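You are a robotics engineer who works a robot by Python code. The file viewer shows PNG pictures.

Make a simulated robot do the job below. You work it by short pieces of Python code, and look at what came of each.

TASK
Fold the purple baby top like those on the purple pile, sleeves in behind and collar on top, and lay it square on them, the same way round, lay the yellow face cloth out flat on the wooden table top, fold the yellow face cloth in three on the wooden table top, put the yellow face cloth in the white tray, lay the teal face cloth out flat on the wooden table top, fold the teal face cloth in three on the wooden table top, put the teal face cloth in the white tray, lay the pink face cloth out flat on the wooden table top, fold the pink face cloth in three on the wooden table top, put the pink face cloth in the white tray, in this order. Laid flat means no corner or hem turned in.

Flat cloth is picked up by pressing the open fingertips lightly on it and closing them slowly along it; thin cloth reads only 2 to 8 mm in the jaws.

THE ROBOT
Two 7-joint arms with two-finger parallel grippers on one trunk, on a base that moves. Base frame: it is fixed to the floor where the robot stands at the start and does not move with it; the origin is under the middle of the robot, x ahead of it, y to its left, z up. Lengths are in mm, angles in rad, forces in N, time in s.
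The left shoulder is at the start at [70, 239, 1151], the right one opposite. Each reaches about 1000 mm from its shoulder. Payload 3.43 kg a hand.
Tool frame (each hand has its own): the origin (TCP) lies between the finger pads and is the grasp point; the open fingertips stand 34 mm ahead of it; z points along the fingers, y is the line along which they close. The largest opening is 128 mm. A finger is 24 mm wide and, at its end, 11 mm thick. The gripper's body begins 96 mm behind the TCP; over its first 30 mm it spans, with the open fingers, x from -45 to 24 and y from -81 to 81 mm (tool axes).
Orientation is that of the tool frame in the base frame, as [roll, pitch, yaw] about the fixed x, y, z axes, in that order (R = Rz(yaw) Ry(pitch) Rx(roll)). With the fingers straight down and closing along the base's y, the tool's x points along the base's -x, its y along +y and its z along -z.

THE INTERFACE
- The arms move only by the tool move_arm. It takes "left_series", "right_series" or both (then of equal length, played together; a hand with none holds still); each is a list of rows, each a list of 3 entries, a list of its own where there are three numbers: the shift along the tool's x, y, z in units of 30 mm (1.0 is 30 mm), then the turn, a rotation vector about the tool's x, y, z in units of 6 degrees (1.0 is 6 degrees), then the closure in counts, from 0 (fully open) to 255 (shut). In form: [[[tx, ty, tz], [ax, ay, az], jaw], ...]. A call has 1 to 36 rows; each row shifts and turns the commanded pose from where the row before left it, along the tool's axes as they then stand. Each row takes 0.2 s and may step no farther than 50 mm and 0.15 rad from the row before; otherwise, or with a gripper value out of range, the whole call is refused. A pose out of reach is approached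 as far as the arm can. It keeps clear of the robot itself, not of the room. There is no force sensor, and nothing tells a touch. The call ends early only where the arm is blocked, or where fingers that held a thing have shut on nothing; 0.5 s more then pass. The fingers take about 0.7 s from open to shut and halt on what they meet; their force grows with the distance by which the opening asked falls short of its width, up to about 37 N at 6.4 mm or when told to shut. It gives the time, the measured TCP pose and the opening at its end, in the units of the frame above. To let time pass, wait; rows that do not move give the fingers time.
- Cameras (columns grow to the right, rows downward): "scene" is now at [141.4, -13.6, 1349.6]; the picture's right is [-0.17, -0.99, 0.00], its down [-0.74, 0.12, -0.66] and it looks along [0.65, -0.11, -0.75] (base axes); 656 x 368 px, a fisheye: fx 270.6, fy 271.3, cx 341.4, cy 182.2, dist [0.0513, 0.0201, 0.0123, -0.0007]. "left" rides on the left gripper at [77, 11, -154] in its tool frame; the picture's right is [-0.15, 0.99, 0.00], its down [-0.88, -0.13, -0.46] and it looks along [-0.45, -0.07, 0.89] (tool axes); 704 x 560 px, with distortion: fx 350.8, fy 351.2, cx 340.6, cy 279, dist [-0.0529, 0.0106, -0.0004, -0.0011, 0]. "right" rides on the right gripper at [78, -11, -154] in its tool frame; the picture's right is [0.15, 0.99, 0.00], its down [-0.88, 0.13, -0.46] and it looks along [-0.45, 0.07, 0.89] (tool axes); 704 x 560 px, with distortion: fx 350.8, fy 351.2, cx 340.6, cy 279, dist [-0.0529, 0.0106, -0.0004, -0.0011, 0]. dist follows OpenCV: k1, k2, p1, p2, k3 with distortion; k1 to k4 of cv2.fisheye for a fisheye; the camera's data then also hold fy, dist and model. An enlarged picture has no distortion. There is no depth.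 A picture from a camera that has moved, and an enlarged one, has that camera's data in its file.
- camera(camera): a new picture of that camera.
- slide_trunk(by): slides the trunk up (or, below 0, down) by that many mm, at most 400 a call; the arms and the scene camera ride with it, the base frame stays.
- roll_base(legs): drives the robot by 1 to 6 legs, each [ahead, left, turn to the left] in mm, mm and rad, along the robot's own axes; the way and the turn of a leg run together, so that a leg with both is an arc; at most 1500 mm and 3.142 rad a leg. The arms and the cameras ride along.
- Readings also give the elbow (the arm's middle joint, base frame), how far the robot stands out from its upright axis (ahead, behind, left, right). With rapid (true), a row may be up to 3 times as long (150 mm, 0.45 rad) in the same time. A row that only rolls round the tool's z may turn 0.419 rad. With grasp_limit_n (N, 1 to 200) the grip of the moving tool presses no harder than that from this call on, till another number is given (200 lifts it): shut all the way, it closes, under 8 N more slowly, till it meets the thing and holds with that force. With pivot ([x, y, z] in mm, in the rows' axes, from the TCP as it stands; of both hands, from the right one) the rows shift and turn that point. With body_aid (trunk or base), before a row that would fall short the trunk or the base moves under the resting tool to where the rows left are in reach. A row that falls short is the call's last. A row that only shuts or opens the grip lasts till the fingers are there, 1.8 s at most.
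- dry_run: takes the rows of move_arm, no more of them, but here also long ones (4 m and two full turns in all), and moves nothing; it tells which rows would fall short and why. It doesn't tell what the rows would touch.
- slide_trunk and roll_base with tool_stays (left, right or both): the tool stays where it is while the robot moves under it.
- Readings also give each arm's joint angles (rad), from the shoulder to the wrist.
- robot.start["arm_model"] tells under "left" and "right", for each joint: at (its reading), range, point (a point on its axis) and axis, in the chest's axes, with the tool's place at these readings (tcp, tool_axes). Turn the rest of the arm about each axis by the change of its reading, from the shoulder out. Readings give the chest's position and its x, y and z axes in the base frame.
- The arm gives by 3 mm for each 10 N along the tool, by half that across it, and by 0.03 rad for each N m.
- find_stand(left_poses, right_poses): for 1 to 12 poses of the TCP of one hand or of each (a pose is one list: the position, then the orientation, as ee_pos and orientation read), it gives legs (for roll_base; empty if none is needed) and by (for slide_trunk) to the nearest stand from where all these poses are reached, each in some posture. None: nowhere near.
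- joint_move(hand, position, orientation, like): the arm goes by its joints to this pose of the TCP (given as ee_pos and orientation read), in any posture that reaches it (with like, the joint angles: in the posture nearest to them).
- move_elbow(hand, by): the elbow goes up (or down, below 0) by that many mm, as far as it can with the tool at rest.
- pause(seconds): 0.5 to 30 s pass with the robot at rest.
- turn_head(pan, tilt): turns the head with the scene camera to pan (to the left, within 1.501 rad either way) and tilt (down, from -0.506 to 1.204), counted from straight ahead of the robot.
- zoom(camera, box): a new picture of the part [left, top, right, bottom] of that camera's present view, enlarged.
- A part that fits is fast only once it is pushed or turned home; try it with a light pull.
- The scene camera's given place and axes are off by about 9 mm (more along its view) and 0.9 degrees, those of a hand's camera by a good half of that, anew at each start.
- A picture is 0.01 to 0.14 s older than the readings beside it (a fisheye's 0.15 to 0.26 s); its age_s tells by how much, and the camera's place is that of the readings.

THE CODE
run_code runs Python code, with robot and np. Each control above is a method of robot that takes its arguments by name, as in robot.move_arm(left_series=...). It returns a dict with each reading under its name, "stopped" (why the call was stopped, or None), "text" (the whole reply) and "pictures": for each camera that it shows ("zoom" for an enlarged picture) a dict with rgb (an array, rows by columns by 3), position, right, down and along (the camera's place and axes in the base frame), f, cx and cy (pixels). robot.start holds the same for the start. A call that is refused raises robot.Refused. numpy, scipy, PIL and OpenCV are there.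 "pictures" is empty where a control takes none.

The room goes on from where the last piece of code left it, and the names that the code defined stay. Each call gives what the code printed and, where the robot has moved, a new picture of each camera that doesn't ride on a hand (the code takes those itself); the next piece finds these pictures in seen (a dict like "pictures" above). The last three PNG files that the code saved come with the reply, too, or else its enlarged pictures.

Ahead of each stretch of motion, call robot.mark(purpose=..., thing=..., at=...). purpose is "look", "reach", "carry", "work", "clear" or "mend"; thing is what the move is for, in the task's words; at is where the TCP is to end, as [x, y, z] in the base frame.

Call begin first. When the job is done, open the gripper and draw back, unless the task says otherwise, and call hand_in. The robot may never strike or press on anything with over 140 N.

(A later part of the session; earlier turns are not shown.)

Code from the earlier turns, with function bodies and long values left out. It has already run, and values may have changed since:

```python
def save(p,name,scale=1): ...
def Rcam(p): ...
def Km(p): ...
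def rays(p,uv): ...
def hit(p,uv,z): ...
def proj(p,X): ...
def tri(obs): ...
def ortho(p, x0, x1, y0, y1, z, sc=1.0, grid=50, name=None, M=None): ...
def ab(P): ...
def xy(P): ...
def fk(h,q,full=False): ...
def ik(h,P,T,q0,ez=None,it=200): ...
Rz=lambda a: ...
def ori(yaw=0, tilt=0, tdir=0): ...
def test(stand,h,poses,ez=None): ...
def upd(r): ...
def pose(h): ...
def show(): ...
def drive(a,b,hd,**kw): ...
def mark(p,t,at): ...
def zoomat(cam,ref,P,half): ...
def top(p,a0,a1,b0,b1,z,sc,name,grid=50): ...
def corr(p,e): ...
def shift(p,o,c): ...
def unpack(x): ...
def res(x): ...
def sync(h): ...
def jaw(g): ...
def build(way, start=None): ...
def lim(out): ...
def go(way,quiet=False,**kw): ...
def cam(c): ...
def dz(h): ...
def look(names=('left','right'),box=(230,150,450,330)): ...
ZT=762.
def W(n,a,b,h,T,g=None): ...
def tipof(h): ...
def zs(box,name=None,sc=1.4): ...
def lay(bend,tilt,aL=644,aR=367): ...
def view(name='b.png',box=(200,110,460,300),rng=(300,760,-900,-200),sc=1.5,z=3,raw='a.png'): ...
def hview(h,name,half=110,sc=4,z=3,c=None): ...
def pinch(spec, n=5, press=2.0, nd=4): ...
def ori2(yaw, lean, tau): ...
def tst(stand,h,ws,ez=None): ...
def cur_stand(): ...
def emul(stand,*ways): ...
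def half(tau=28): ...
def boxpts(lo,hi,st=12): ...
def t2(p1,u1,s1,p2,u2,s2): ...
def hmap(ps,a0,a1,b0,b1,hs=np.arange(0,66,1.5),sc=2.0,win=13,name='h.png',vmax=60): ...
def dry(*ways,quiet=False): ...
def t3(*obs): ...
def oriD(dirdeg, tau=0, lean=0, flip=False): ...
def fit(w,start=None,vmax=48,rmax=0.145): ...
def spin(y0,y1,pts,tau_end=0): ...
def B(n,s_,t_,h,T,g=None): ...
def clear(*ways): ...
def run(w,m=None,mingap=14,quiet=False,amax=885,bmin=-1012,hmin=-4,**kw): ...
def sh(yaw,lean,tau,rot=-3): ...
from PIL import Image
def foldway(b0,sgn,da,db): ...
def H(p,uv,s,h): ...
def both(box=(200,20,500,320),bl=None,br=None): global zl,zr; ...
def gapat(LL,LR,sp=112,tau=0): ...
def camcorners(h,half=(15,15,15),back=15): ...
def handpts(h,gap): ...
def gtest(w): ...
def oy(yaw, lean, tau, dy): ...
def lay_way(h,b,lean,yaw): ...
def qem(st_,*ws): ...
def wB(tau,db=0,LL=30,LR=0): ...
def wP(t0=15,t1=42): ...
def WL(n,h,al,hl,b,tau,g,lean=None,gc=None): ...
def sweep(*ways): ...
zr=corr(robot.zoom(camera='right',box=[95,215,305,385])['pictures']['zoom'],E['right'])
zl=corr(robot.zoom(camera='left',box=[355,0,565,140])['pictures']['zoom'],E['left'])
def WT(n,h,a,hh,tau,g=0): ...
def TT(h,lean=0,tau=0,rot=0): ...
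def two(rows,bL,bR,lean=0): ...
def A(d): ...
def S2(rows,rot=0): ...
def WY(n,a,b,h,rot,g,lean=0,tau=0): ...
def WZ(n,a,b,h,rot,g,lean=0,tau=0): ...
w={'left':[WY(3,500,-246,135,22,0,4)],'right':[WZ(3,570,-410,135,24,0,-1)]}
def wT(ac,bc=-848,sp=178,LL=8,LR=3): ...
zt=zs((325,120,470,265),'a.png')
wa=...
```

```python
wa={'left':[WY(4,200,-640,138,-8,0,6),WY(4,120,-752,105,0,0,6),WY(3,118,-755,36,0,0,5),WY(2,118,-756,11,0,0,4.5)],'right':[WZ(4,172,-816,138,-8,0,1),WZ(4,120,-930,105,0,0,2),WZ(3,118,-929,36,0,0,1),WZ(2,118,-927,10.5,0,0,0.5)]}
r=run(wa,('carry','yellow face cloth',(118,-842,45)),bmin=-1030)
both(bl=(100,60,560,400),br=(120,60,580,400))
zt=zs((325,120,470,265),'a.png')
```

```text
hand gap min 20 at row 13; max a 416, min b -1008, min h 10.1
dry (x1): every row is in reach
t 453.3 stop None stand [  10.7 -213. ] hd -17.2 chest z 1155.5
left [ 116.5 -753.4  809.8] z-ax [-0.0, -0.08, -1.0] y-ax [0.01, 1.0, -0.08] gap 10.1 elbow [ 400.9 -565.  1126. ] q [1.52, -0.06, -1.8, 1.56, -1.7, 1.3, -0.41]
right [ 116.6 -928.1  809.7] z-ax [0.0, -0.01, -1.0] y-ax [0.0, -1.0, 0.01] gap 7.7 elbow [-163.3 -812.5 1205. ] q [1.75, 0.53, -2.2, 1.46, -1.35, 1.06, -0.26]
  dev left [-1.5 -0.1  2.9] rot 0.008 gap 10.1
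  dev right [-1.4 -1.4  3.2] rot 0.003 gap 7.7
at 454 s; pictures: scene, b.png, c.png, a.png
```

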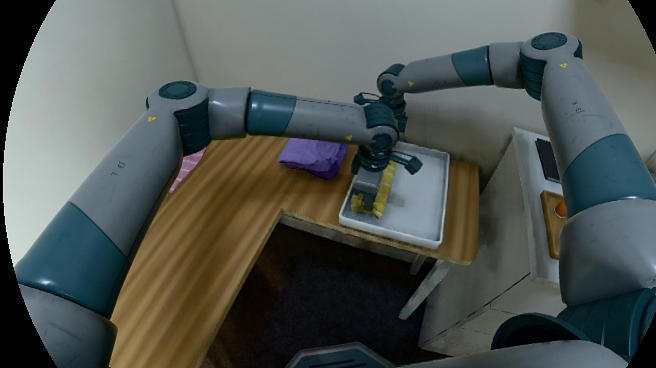

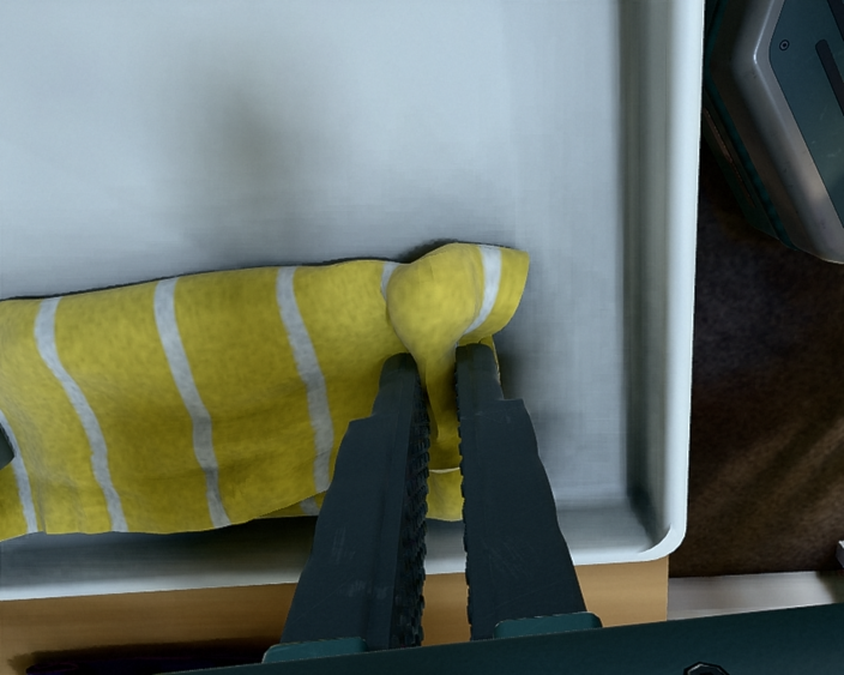

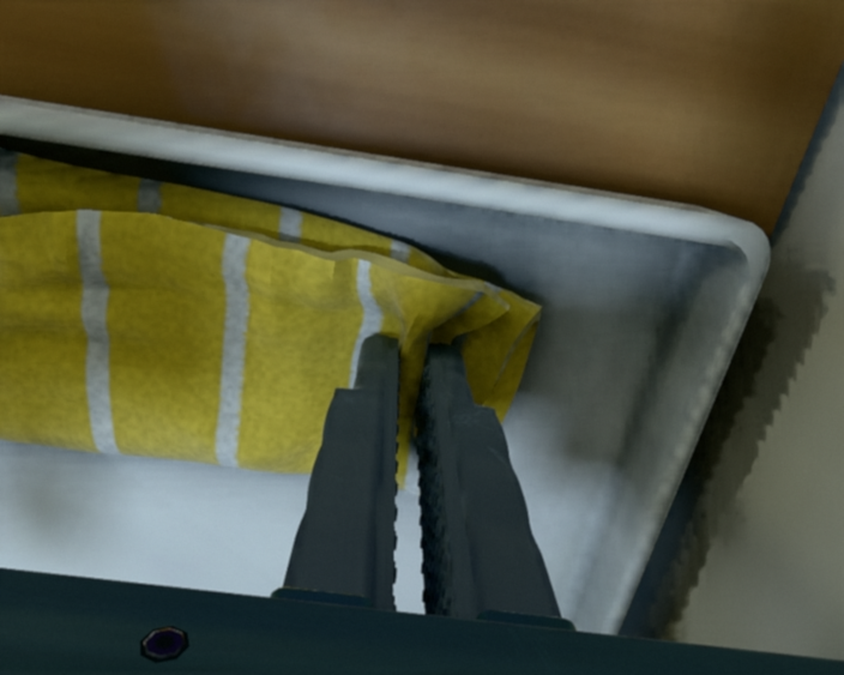

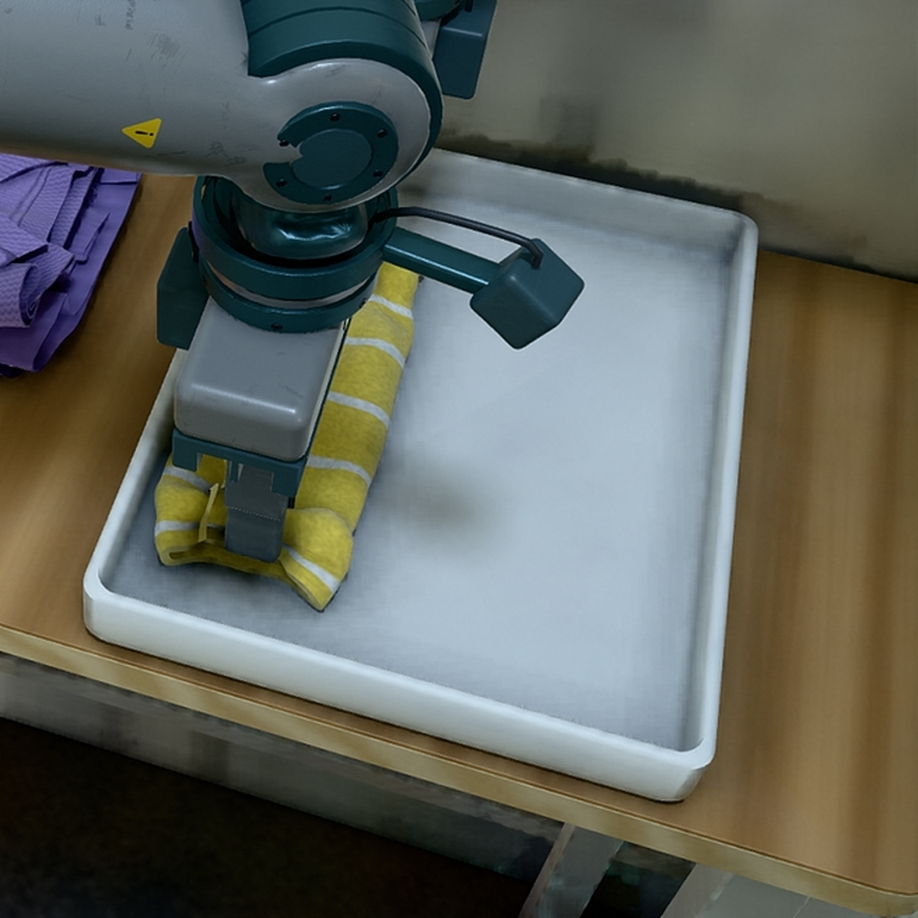

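```python
w={'left':[WY(5,118,-739,12,0,48,3),WY(2,118,-739,60,0,48,3),WY(2,135,-730,115,0,44,3)],'right':[WZ(5,118,-944,11.5,0,48,0),WZ(2,118,-942,60,0,48,1),WZ(2,135,-925,120,0,44,1)]}
r=run(w,('clear','yellow face cloth',(135,-828,150)),bmin=-1030)
both(bl=(100,60,560,400),br=(120,60,580,400))
zt=zs((325,120,470,265),'a.png')
```

```text
hand gap min 20 at row 0; max a 241, min b -1025, min h 9.8
dry (x1): every row is in reach
t 456.9 stop None stand [  10.8 -212.9] hd -17.2 chest z 1156.9
left [ 134.8 -728.3  910.9] z-ax [-0.0, -0.05, -1.0] y-ax [-0.0, 1.0, -0.05] gap 45.5 elbow [ 429.9 -553.  1193. ] q [1.66, 0.01, -1.7, 1.68, -1.54, 1.41, -0.39]
right [ 135.1 -924.   916.3] z-ax [0.0, -0.01, -1.0] y-ax [0.0, -1.0, 0.01] gap 45.1 elbow [-164.8 -801.2 1266. ] q [1.9, 0.52, -2.15, 1.49, -1.25, 1.2, -0.26]
  dev left [-0.2 -0.1 -0.1] rot 0.003 gap 45.5
  dev right [0.1 0.4 0.3] rot 0.004 gap 45.1
at 457 s; pictures: scene, b.png, c.png, a.png
```

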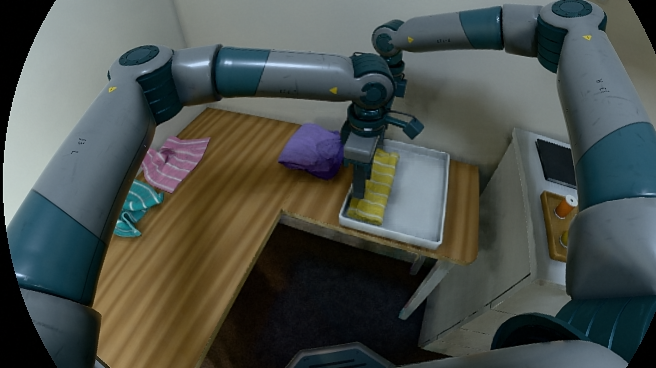

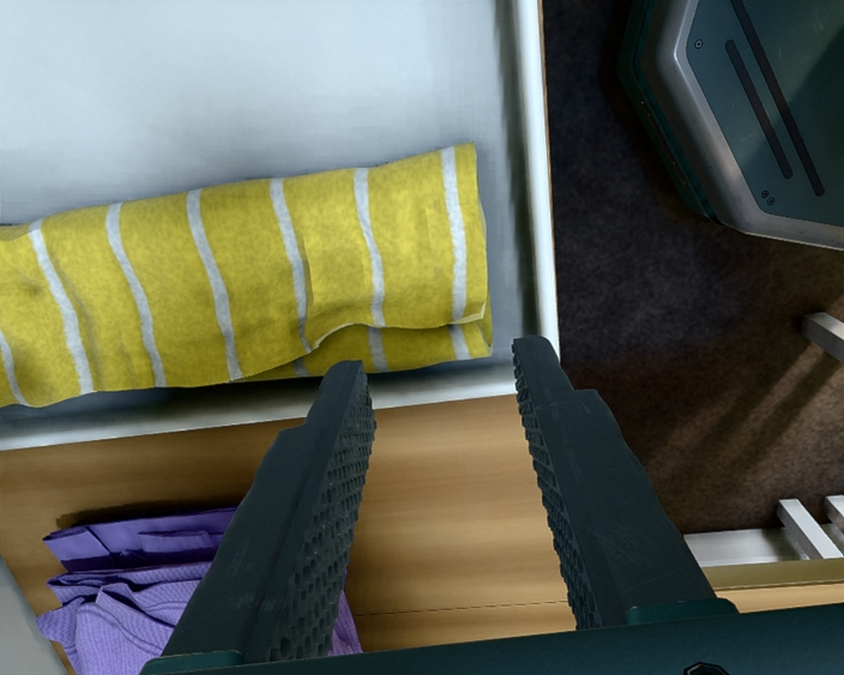

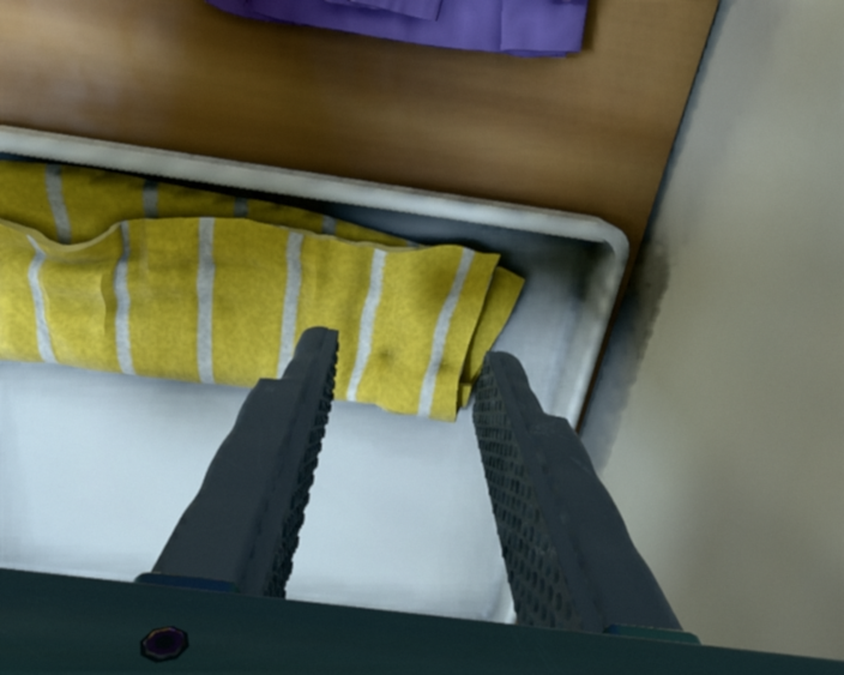

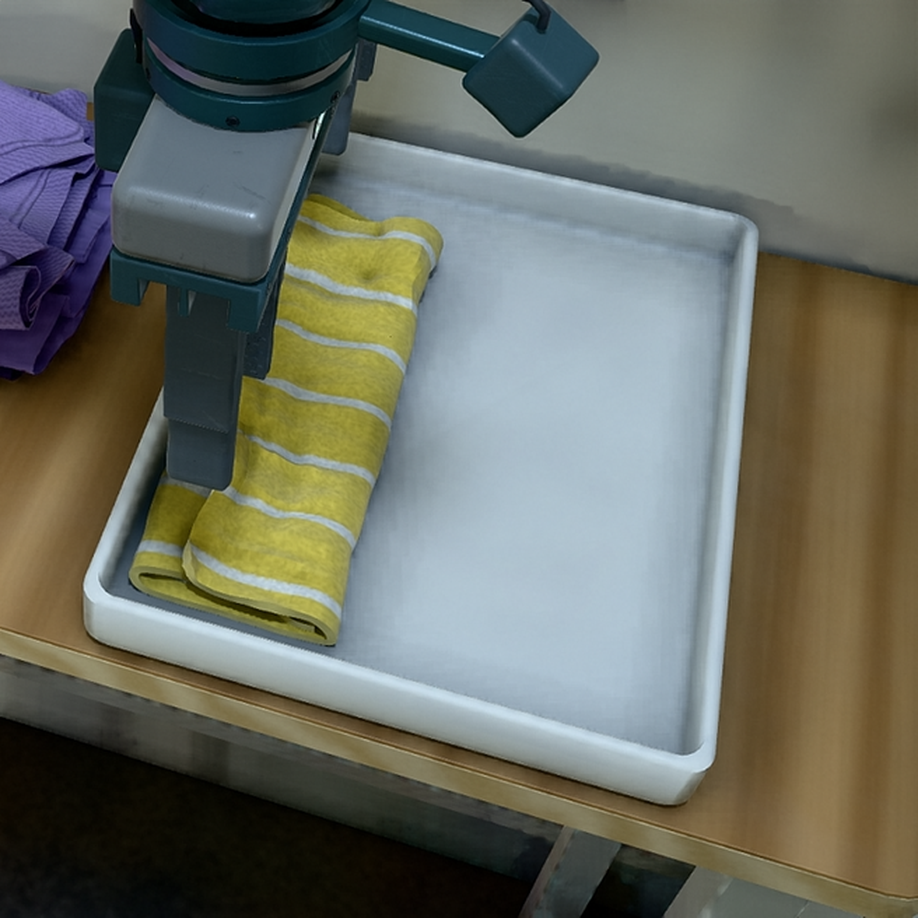

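```python
mark('reach','teal face cloth',(594,-716,154))
r=drive(5,-290,27); show(); sync('left'); sync('right')
print(tipof('left'),tipof('right'))
p=cam('scene'); save(p,'a.png',2)
pl=cam('left'); pr=cam('right')
Image.fromarray(np.hstack([pl['rgb'],pr['rgb']])).save('c.png')
```

```text
t 459.7 stop None stand [   5.1 -288.8] hd 26.6 chest z 1156.9
left [ 453.  -574.7  910.6] z-ax [0.03, -0.04, -1.0] y-ax [-0.69, 0.72, -0.05] gap 45.5 elbow [ 543.1 -243.2 1193. ] q [1.66, 0.01, -1.7, 1.68, -1.54, 1.41, -0.39]
right [ 589.2 -715.9  915.5] z-ax [0.01, -0.01, -1.0] y-ax [0.69, -0.72, 0.01] gap 45.1 elbow [ 287.8 -835.1 1266. ] q [1.9, 0.52, -2.15, 1.49, -1.25, 1.2, -0.26]
[ 454.1 -576.1  114.6] [ 589.5 -716.2  119.5]
at 460 s; pictures: scene, a.png, c.png
```

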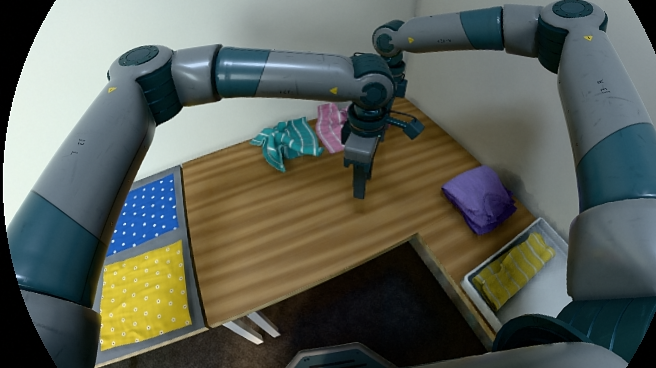

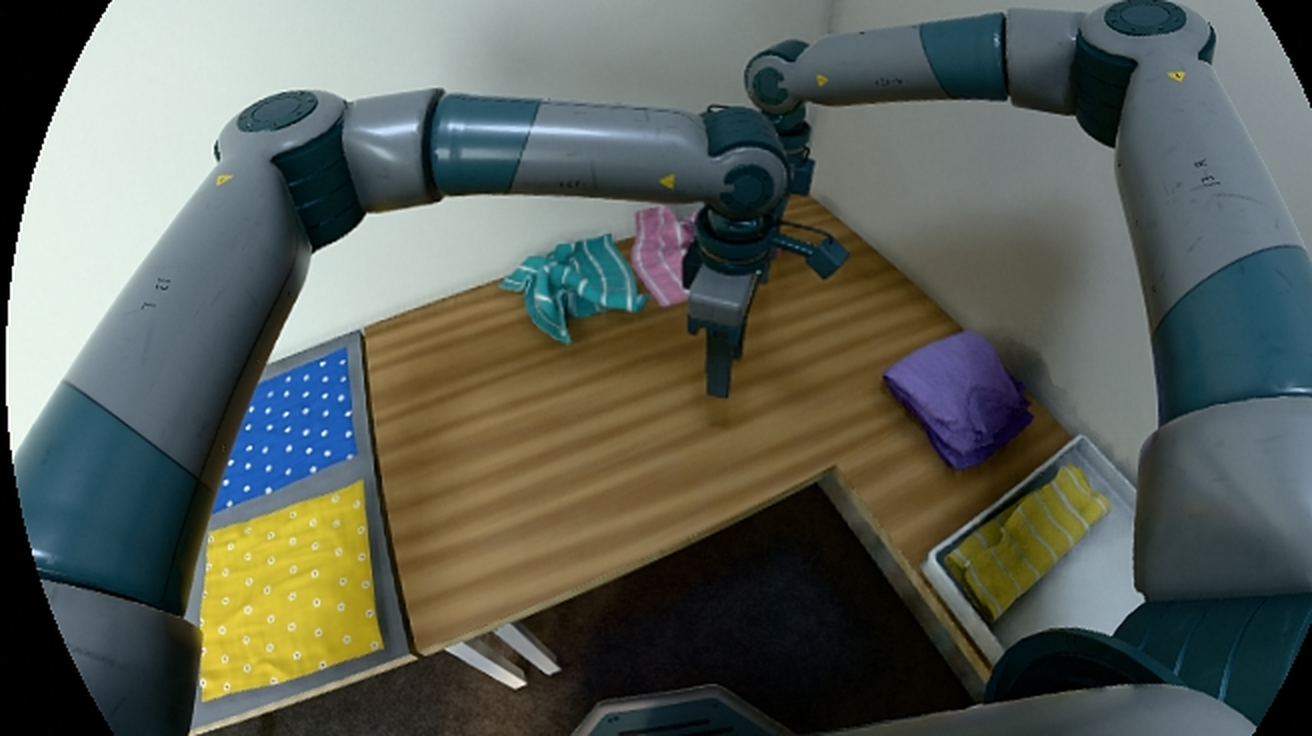

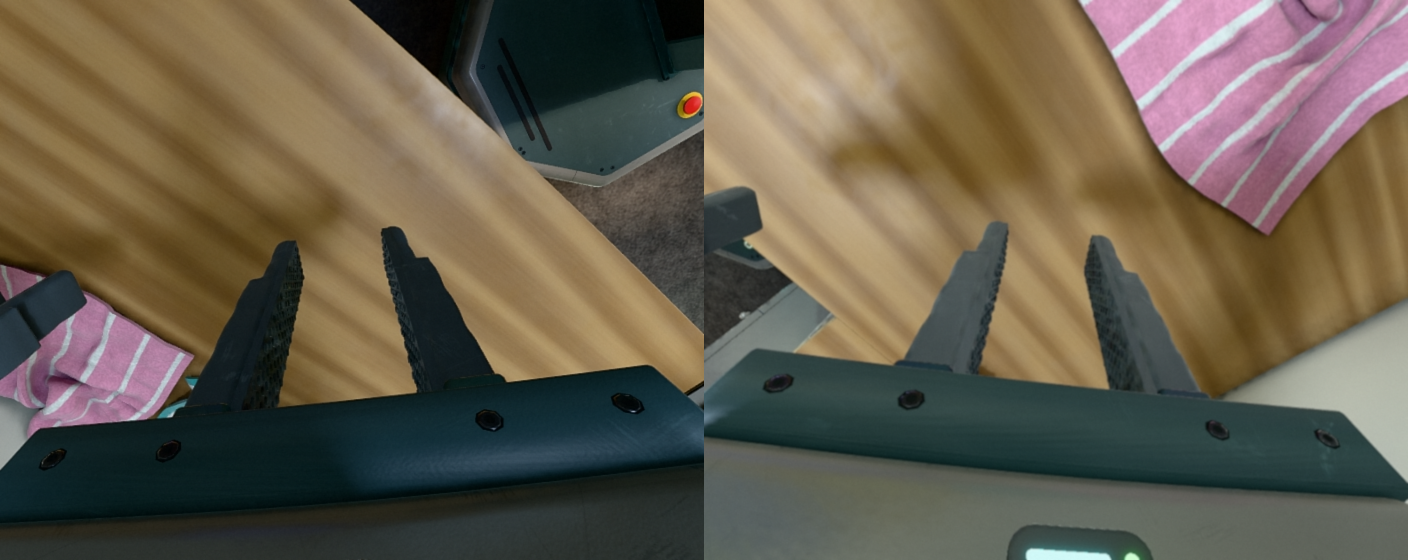

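```python
zteal=zs((245,105,335,185),'a.png')
top(zteal,660,920,-640,-370,ZT+4,3.2,'b.png',grid=25)
```

```text
at 460 s; pictures: a.png, b.png
```

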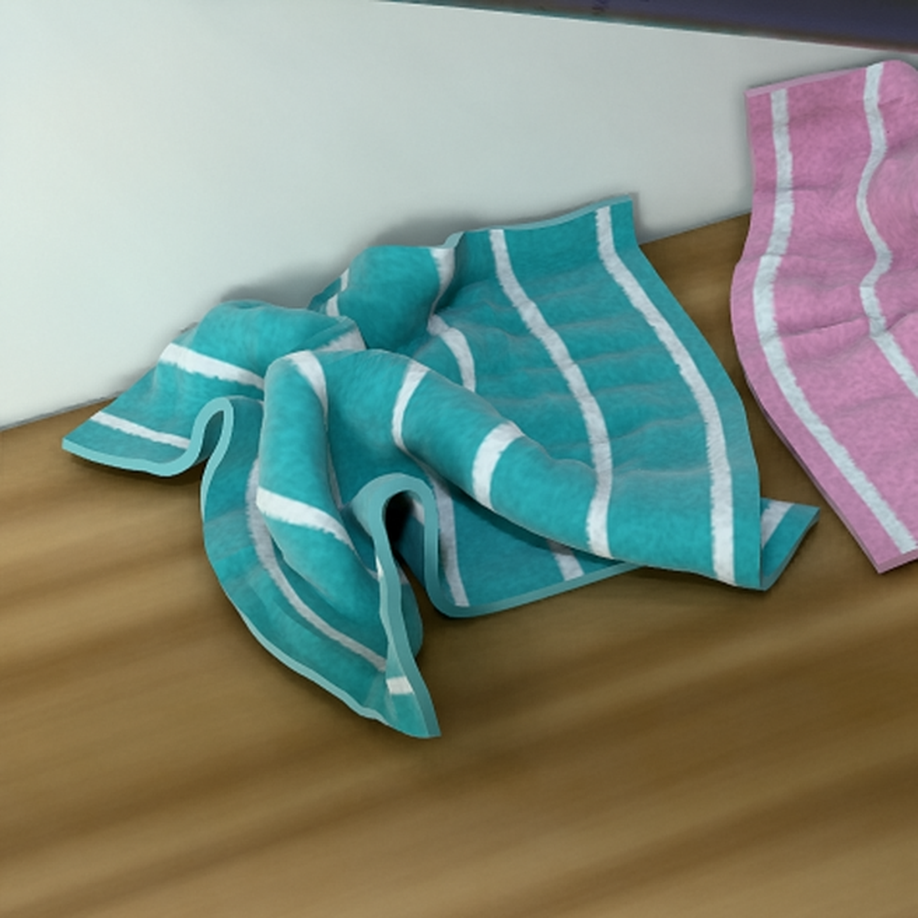

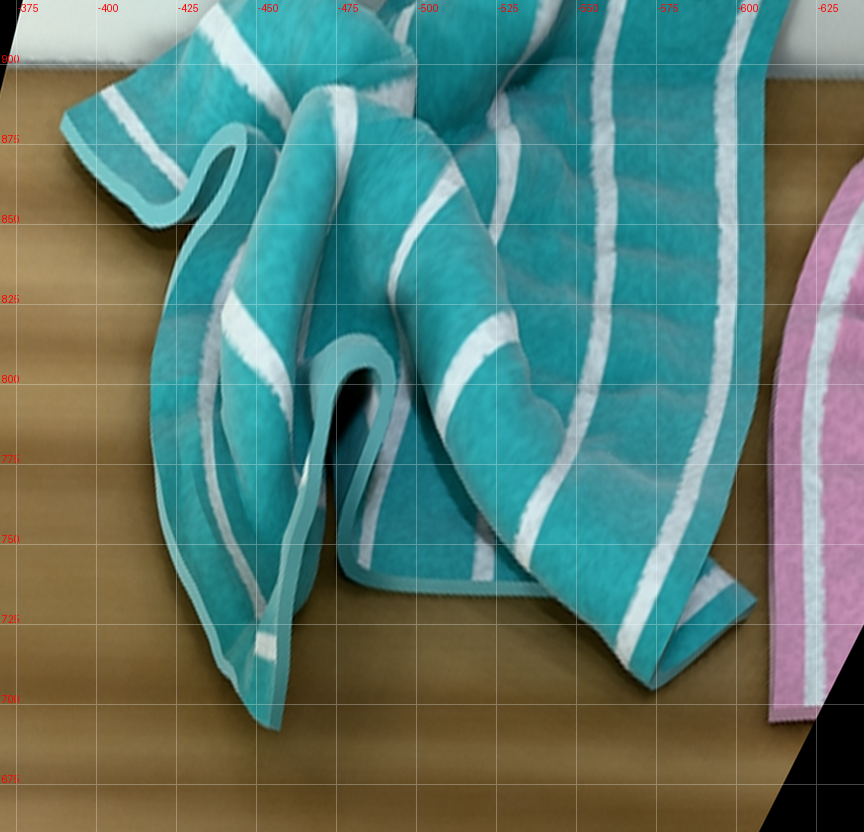

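```python
w={'left':[W(6,600,-480,120,sh(90,6,0,-10),36),W(5,708,-440,95,sh(90,12,0,25),34)],
   'right':[W(6,650,-700,125,sh(-90,-6,0,-15),36),W(5,700,-625,110,sh(-90,-10,0,0),34)]}
r=run(w,('reach','teal face cloth',(708,-433,128)))
both(bl=(130,20,480,330),br=(210,0,560,330))
pl=cam('left'); pr=cam('right')
Image.fromarray(np.hstack([pl['rgb'],pr['rgb']])).save('a.png')
```

```text
hand gap min 36 at row 2; max a 781, min b -804, min h 92.5
dry (x1): every row is in reach
t 463.3 stop None stand [   5.2 -288.9] hd 26.6 chest z 1156.8
left [ 704.6 -434.1  891. ] z-ax [0.08, -0.19, -0.98] y-ax [-0.91, -0.42, 0.0] gap 35.4 elbow [ 576.3  -68.6 1164. ] q [1.6, 0.43, -1.7, 1.47, -1.58, 1.25, 0.23]
right [ 699.8 -630.9  905.7] z-ax [0.0, 0.17, -0.99] y-ax [1.0, 0.0, 0.0] gap 36.1 elbow [ 369.1 -748.1 1194. ] q [1.68, 0.27, -1.9, 0.96, -1.14, 1.33, -1.28]
  dev left [-0.4 -0.5  0.7] rot 0.004 gap 35.4
  dev right [-0.2  0.   0.2] rot 0.004 gap 36.1
at 463 s; pictures: scene, b.png, c.png, a.png
```

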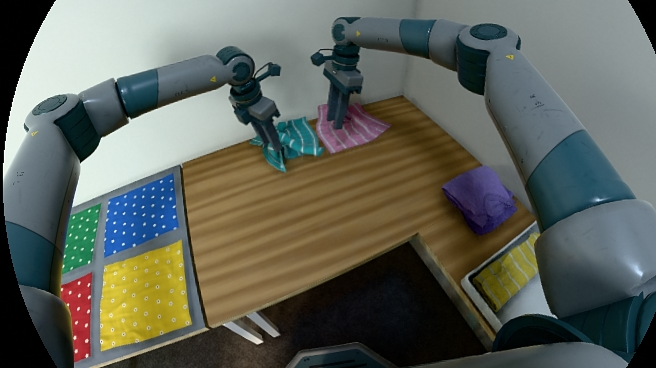

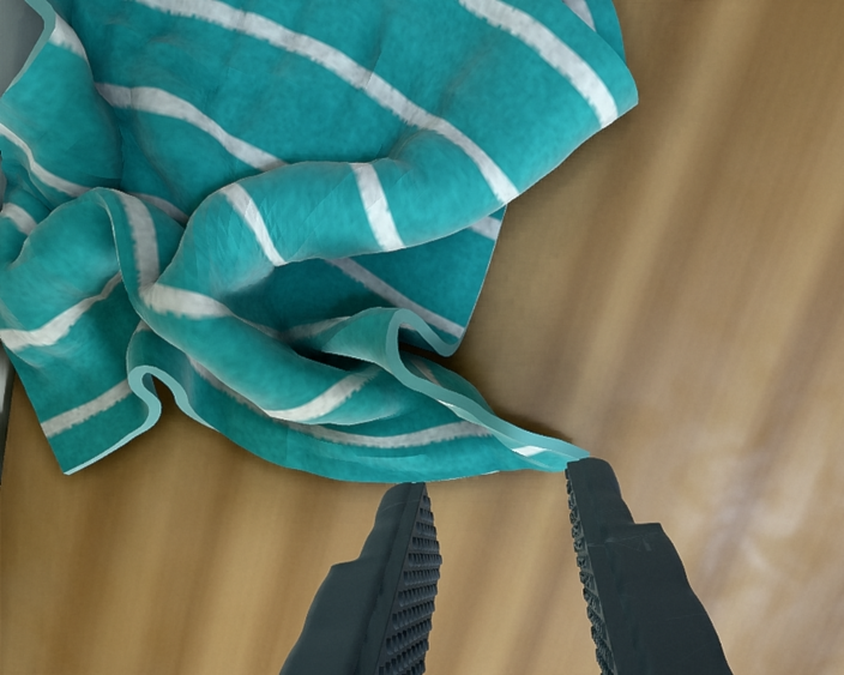

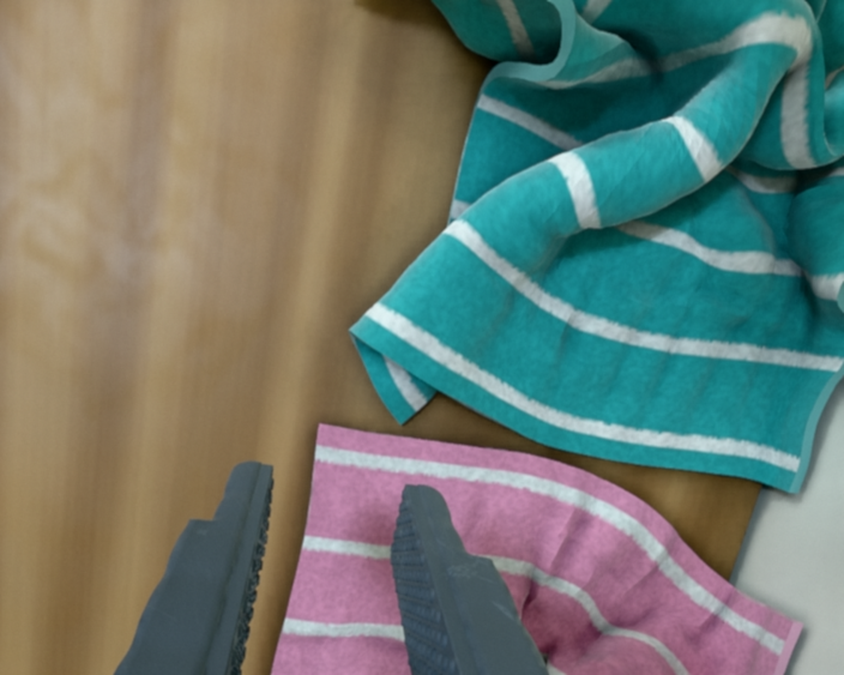

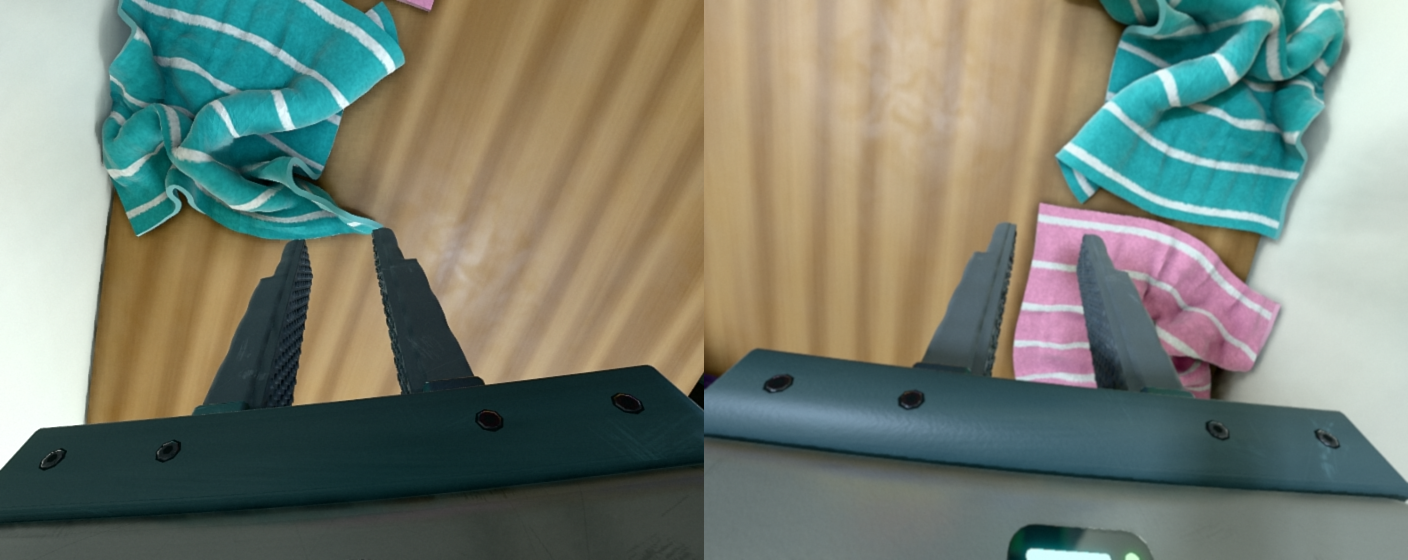

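```python
print('G end',t3((zl,(530,451),1.2),(zteal,(402,686),1.4)))
print('F end',t3((zl,(455,410),1.2),(zteal,(380,575),1.4)))
print('loop',t3((zl,(398,314),1.2),(zteal,(402,480),1.4)))
print('F ridge',t3((zl,(270,414),1.2),(zteal,(260,497),1.4)))
print('apex R',t3((zl,(637,100),1.2),(zr,(352,330),1.2),(zteal,(765,588),1.4)))
print('corner R',t3((zr,(402,423),1.2),(zteal,(819,507),1.4)))
print('tip',H(zteal,(438,736),1.4,2),H(zl,(590,459),1.2,3))
print('left edge',[H(zl,uv,1.2,3) for uv in [(540,470),(480,476),(420,483),(350,480),(280,466)]])
top(zl,660,820,-520,-380,ZT+4,5,'a.png',grid=20)
```

```text
G end (array([ 700.6, -450.1,   20.9]), [0.8, 0.8])
F end (array([ 729.9, -457.3,   39.8]), [0.2, 0.2])
loop (array([ 755. , -478.4,   51. ]), [2.8, 2.8])
F ridge (array([ 792.5, -436.6,   30.9]), [0.5, 0.5])
apex R (array([ 701.7, -572. ,    8. ]), [0.9, 1.4, 0.7])
corner R (array([ 730.4, -605.8,    6.1]), [0.1, 0.1])
tip [ 694. -457.] [ 677. -451.]
left edge [array([ 694., -442.]), array([ 716., -432.]), array([ 738., -423.]), array([ 765., -416.]), array([ 793., -413.])]
at 463 s; pictures: a.png
```

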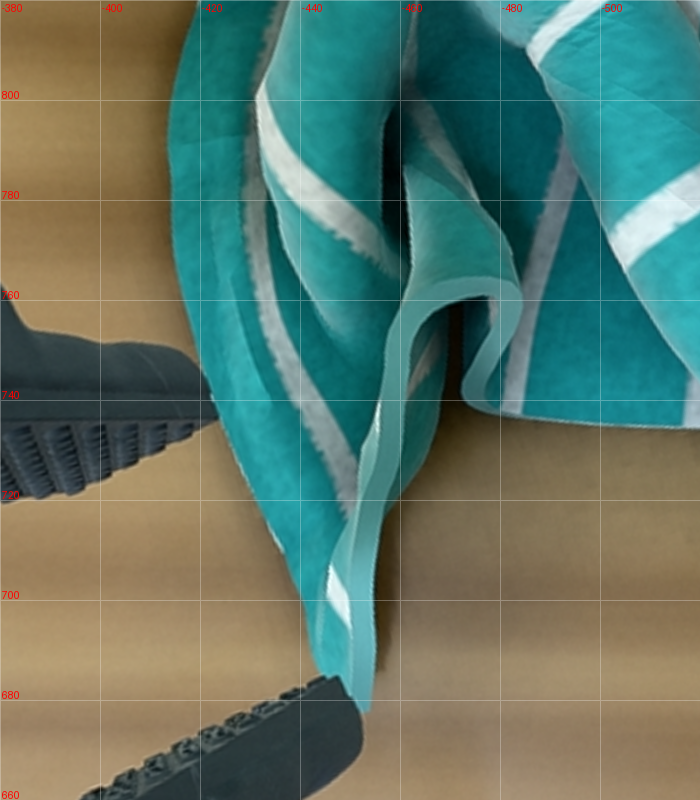

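```python
TLq=sh(60,2,0,0); TRq=sh(-90,-4,0,0)
w={'left':[W(7,748,-424,50,TLq,4),W(2,750,-429,1.0,TLq,4),W(1,750,-429,0.3,TLq,4),W(5,738,-335,0.3,TLq,4),W(2,730,-330,60,TLq,20)],
   'right':[W(7,783,-592,55,TRq,4),W(2,785,-590,1.5,TRq,4),W(1,785,-590,0.6,TRq,4),W(5,785,-590,0.6,TRq,4),W(2,765,-600,65,TRq,20)]}
r=run(w,('work','teal face cloth',(738,-335,34)))
pl=cam('left'); pr=cam('right')
Image.fromarray(np.hstack([pl['rgb'],pr['rgb']])).save('c.png')
zp=zs((215,95,345,205),'a.png')
top(zp,620,920,-640,-290,ZT+4,2.5,'b.png',grid=25)
```

```text
hand gap min 21 at row 5; max a 866, min b -735, min h -0.3
dry (x1): right hand would fall short: row 7, 8, 9, 10, 11, 12 (row 7: the arm is stretched; short by 6.0 mm and 0.0 rad; no clear posture reaches the last pose from here; it does with the base 100.0 mm ahead and 0.0 to the left; it does with the tool turned by [0.192, -0.192, -0.017] rad about the base axes; with body_aid the robot looks for a place from which the rows are in reach)
NOT RUN
at 463 s; pictures: scene, c.png, a.png, b.png
```

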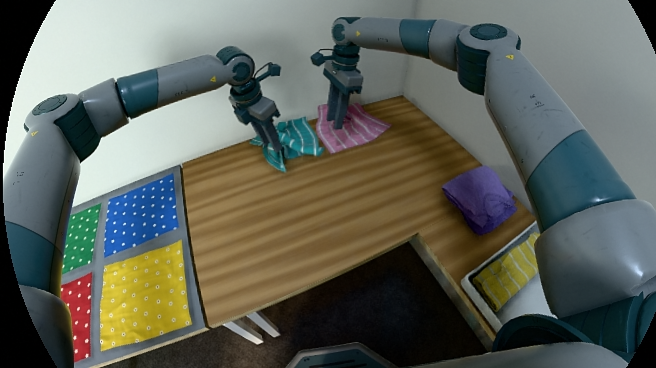

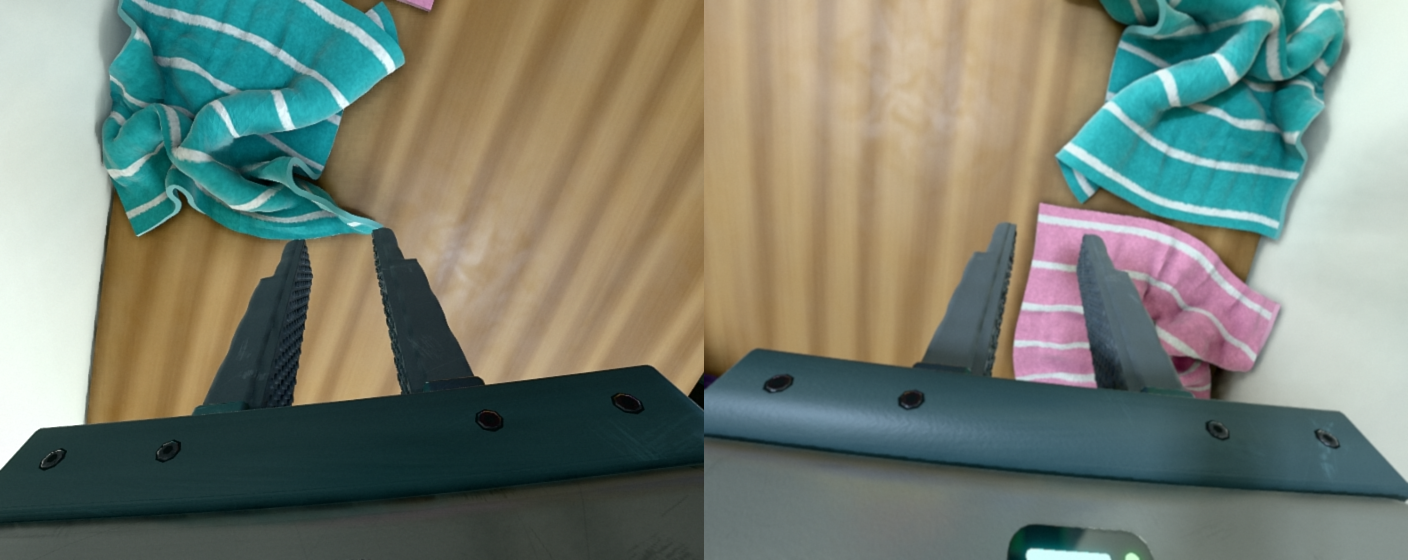

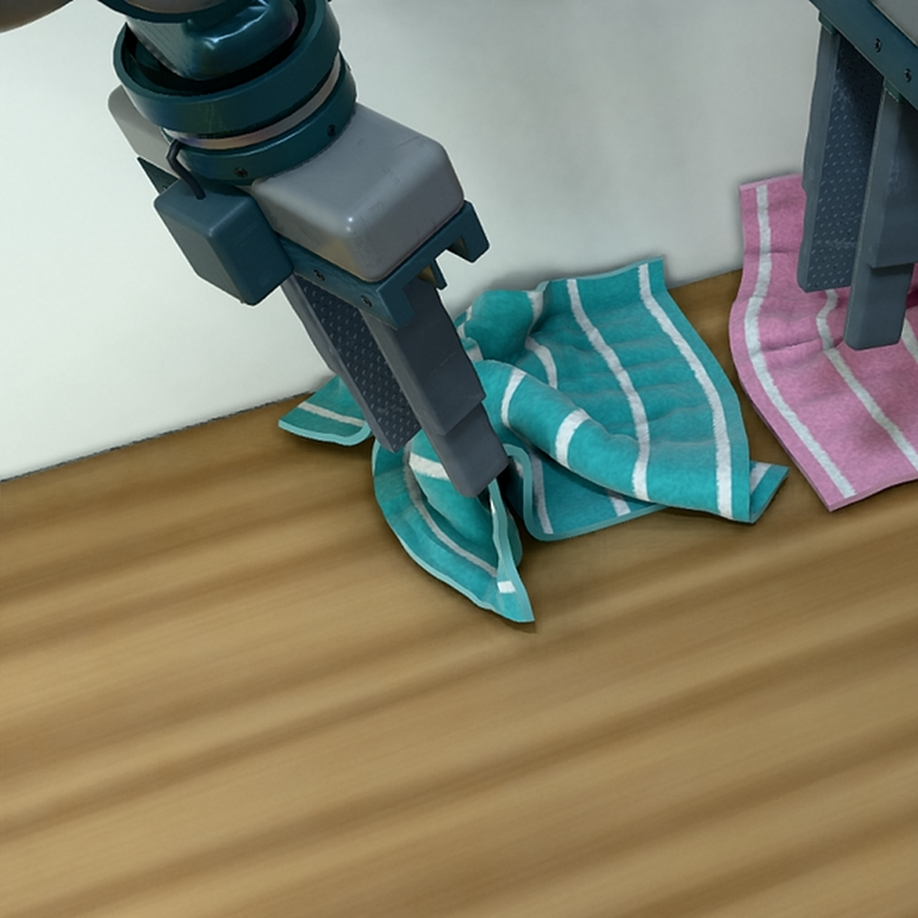

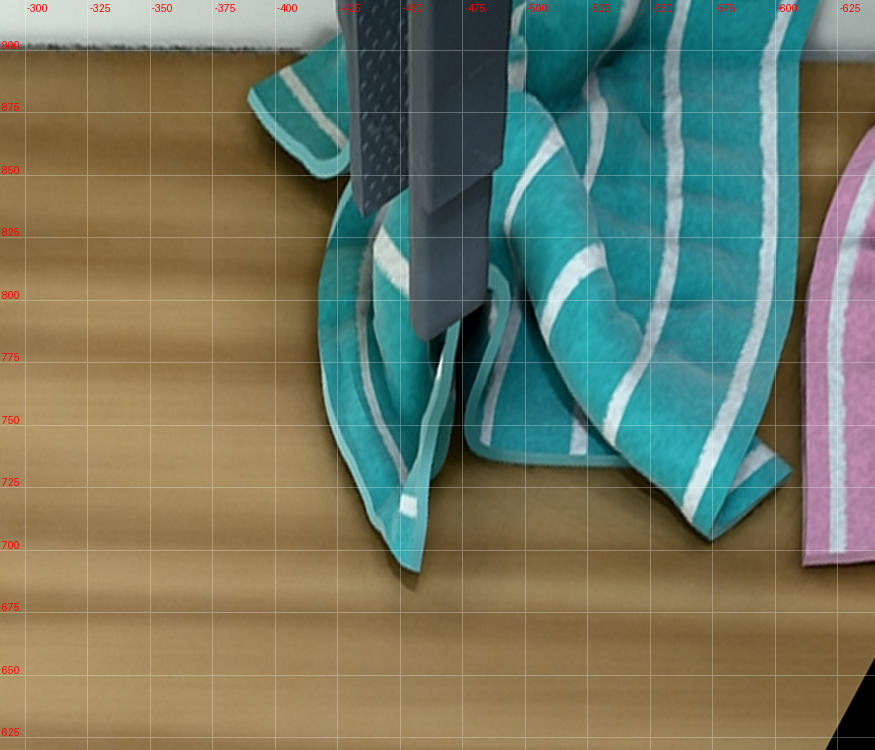

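```python
import inspect
show()
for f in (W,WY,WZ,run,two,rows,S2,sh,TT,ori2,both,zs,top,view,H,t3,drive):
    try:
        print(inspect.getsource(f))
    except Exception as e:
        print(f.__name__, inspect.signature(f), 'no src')
both()
zs((215,95,400,225),'a.png')
```

```text
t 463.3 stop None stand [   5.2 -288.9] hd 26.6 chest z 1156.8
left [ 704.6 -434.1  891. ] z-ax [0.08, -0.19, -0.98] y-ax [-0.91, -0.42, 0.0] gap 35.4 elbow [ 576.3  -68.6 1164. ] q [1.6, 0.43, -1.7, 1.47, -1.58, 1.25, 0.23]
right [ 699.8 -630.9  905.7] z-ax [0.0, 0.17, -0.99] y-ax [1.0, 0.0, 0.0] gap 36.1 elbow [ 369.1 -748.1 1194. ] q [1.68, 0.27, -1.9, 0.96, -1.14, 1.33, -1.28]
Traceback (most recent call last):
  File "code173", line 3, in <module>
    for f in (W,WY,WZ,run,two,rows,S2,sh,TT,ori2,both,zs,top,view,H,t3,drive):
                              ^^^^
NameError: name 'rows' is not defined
at 463 s; pictures: none, as the robot has not moved
```

```python
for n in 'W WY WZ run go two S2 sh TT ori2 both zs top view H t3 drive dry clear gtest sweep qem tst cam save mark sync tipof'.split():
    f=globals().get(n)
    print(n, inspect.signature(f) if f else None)
both()
zs((215,95,400,225),'a.png')
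```

```text
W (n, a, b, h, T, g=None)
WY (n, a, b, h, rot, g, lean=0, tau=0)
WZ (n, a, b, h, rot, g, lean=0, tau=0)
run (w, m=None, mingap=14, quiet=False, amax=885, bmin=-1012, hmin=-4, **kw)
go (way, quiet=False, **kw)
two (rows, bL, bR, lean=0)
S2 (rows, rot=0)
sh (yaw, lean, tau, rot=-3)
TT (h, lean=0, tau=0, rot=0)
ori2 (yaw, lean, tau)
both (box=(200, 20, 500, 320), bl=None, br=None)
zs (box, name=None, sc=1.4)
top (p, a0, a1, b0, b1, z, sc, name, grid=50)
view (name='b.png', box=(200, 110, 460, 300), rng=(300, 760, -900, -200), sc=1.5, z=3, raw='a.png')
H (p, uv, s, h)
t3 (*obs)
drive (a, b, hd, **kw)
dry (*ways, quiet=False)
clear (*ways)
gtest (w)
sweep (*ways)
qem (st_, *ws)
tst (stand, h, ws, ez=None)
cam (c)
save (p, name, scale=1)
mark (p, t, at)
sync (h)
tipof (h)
at 463 s; pictures: b.png, c.png, a.png
```

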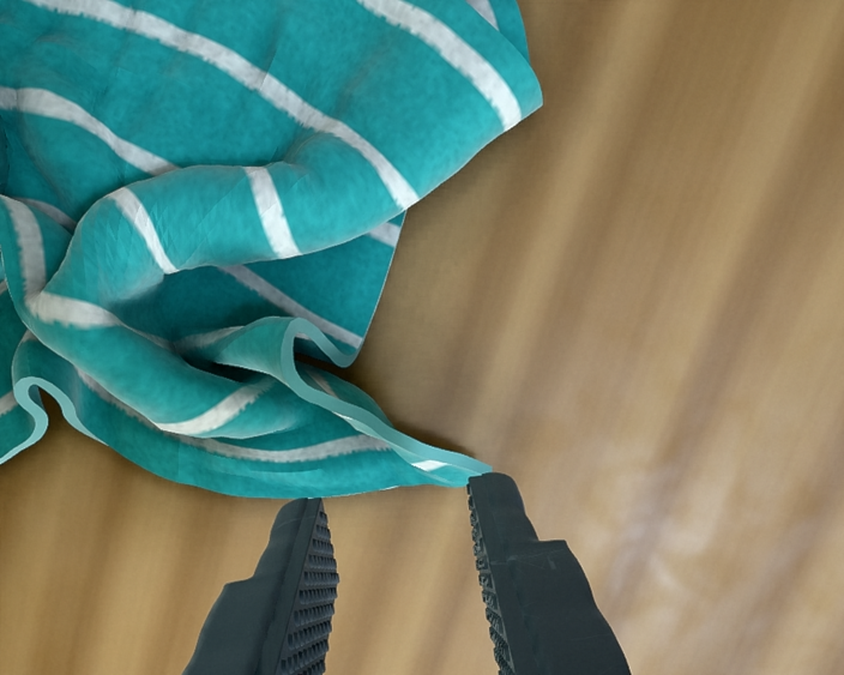

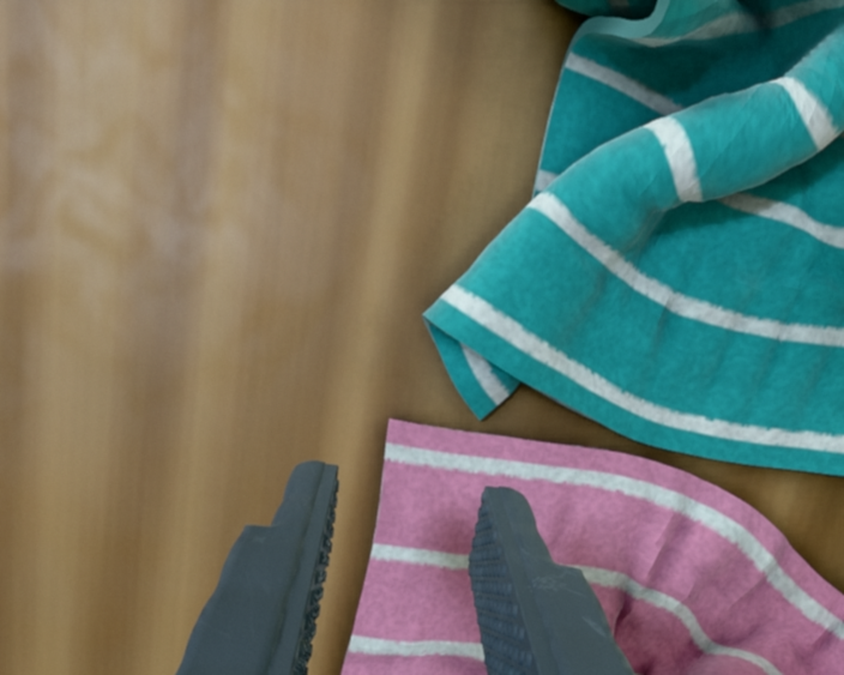

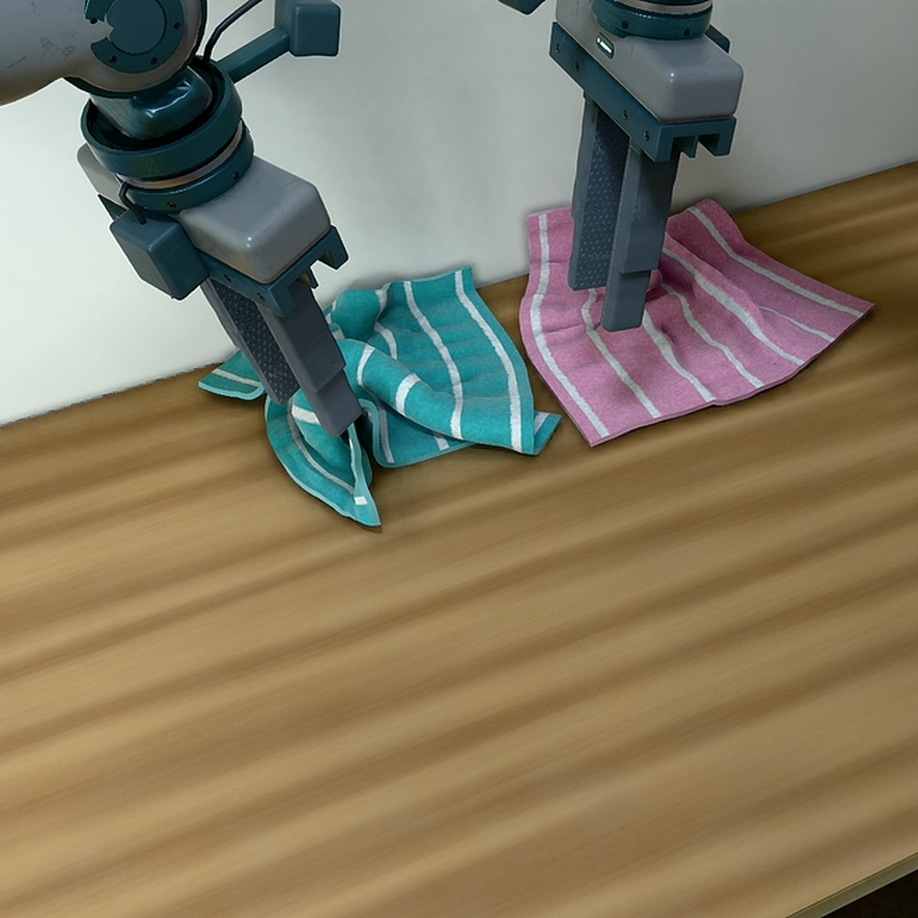

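```python
def mkw(tauR,aR):
    TR=sh(-90,-4,tauR,0); TL=sh(60,2,0,0)
    w={'left':[W(5,750,-429,40,TL,4),W(3,750,-429,8,TL,4),W(2,750,-429,0.3,TL,4),W(1,750,-429,0.3,TL,4),W(8,738,-335,0.3,TL,4),W(1,738,-335,0.3,TL,4),W(4,705,-345,80,sh(90,8,0,0),36)],
       'right':[W(5,aR,-590,40,TR,4),W(3,aR,-590,8,TR,4),W(2,aR,-590,0.6,TR,4),W(1,aR,-590,0.6,TR,4),W(8,aR,-590,0.6,TR,4),W(1,aR,-590,0.6,TR,4),W(4,725,-605,85,sh(-90,-8,0,0),36)]}
    return w
print(W(5,750,-429,40,sh(60,2,0,0),4))
try:
    print(type(w), w if not isinstance(w,dict) else {k:v[:2] for k,v in w.items()})
except Exception as e: print(e)
```

```text
(5, array([ 750. , -427.8,  836. ]), array([[-0.5, -0.9,  0. ],
       [-0.9,  0.5, -0. ],
       [ 0. , -0. , -1. ]]), 4)
<class 'dict'> {'left': [(7, array([ 748. , -422.8,  846. ]), array([[-0.5, -0.9,  0. ],
       [-0.9,  0.5, -0. ],
       [ 0. , -0. , -1. ]]), 4), (2, array([ 750. , -427.8,  797. ]), array([[-0.5, -0.9,  0. ],
       [-0.9,  0.5, -0. ],
       [ 0. , -0. , -1. ]]), 4)], 'right': [(7, array([ 783. , -594.4,  850.9]), array([[-0. ,  1. ,  0. ],
       [ 1. ,  0. ,  0.1],
       [ 0.1,  0. , -1. ]]), 4), (2, array([ 785. , -592.4,  797.4]), array([[-0. ,  1. ,  0. ],
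       [ 1. ,  0. ,  0.1],
       [ 0.1,  0. , -1. ]]), 4)]}
at 463 s; pictures: none, as the robot has not moved
```

```python
for tauR,aR in ((8,785),(12,785),(6,778)):
    w=mkw(tauR,aR)
    print(tauR,aR); print(dry(w)); print(clear(w))
```

```text
8 785
LIMIT {'left_series': (24, 29.2, 0.267), 'right_series': (24, 34.7, 0.053)}
dry (x1): every row is in reach
False
hand gap min 5 at row 3; max a 848, min b -735, min h -2.0
(np.float64(4.712120169865143), np.float64(847.6001529858801), np.float64(-734.6152764044116), np.float64(-2.0392731686556544))
12 785
LIMIT {'left_series': (24, 29.2, 0.267), 'right_series': (24, 34.4, 0.075)}
dry (x1): every row is in reach
False
hand gap min 2 at row 3; max a 843, min b -735, min h -2.9
(np.float64(2.4735295398267394), np.float64(842.6480577065395), np.float64(-734.6152764044116), np.float64(-2.923268189700366))
6 778
LIMIT {'left_series': (24, 29.2, 0.267), 'right_series': (24, 33.7, 0.043)}
dry (x1): every row is in reach
False
hand gap min 5 at row 3; max a 845, min b -735, min h -1.6
(np.float64(5.384587270697628), np.float64(845.3287938559721), np.float64(-734.6152764044116), np.float64(-1.592181939350553))
at 463 s; pictures: scene
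```

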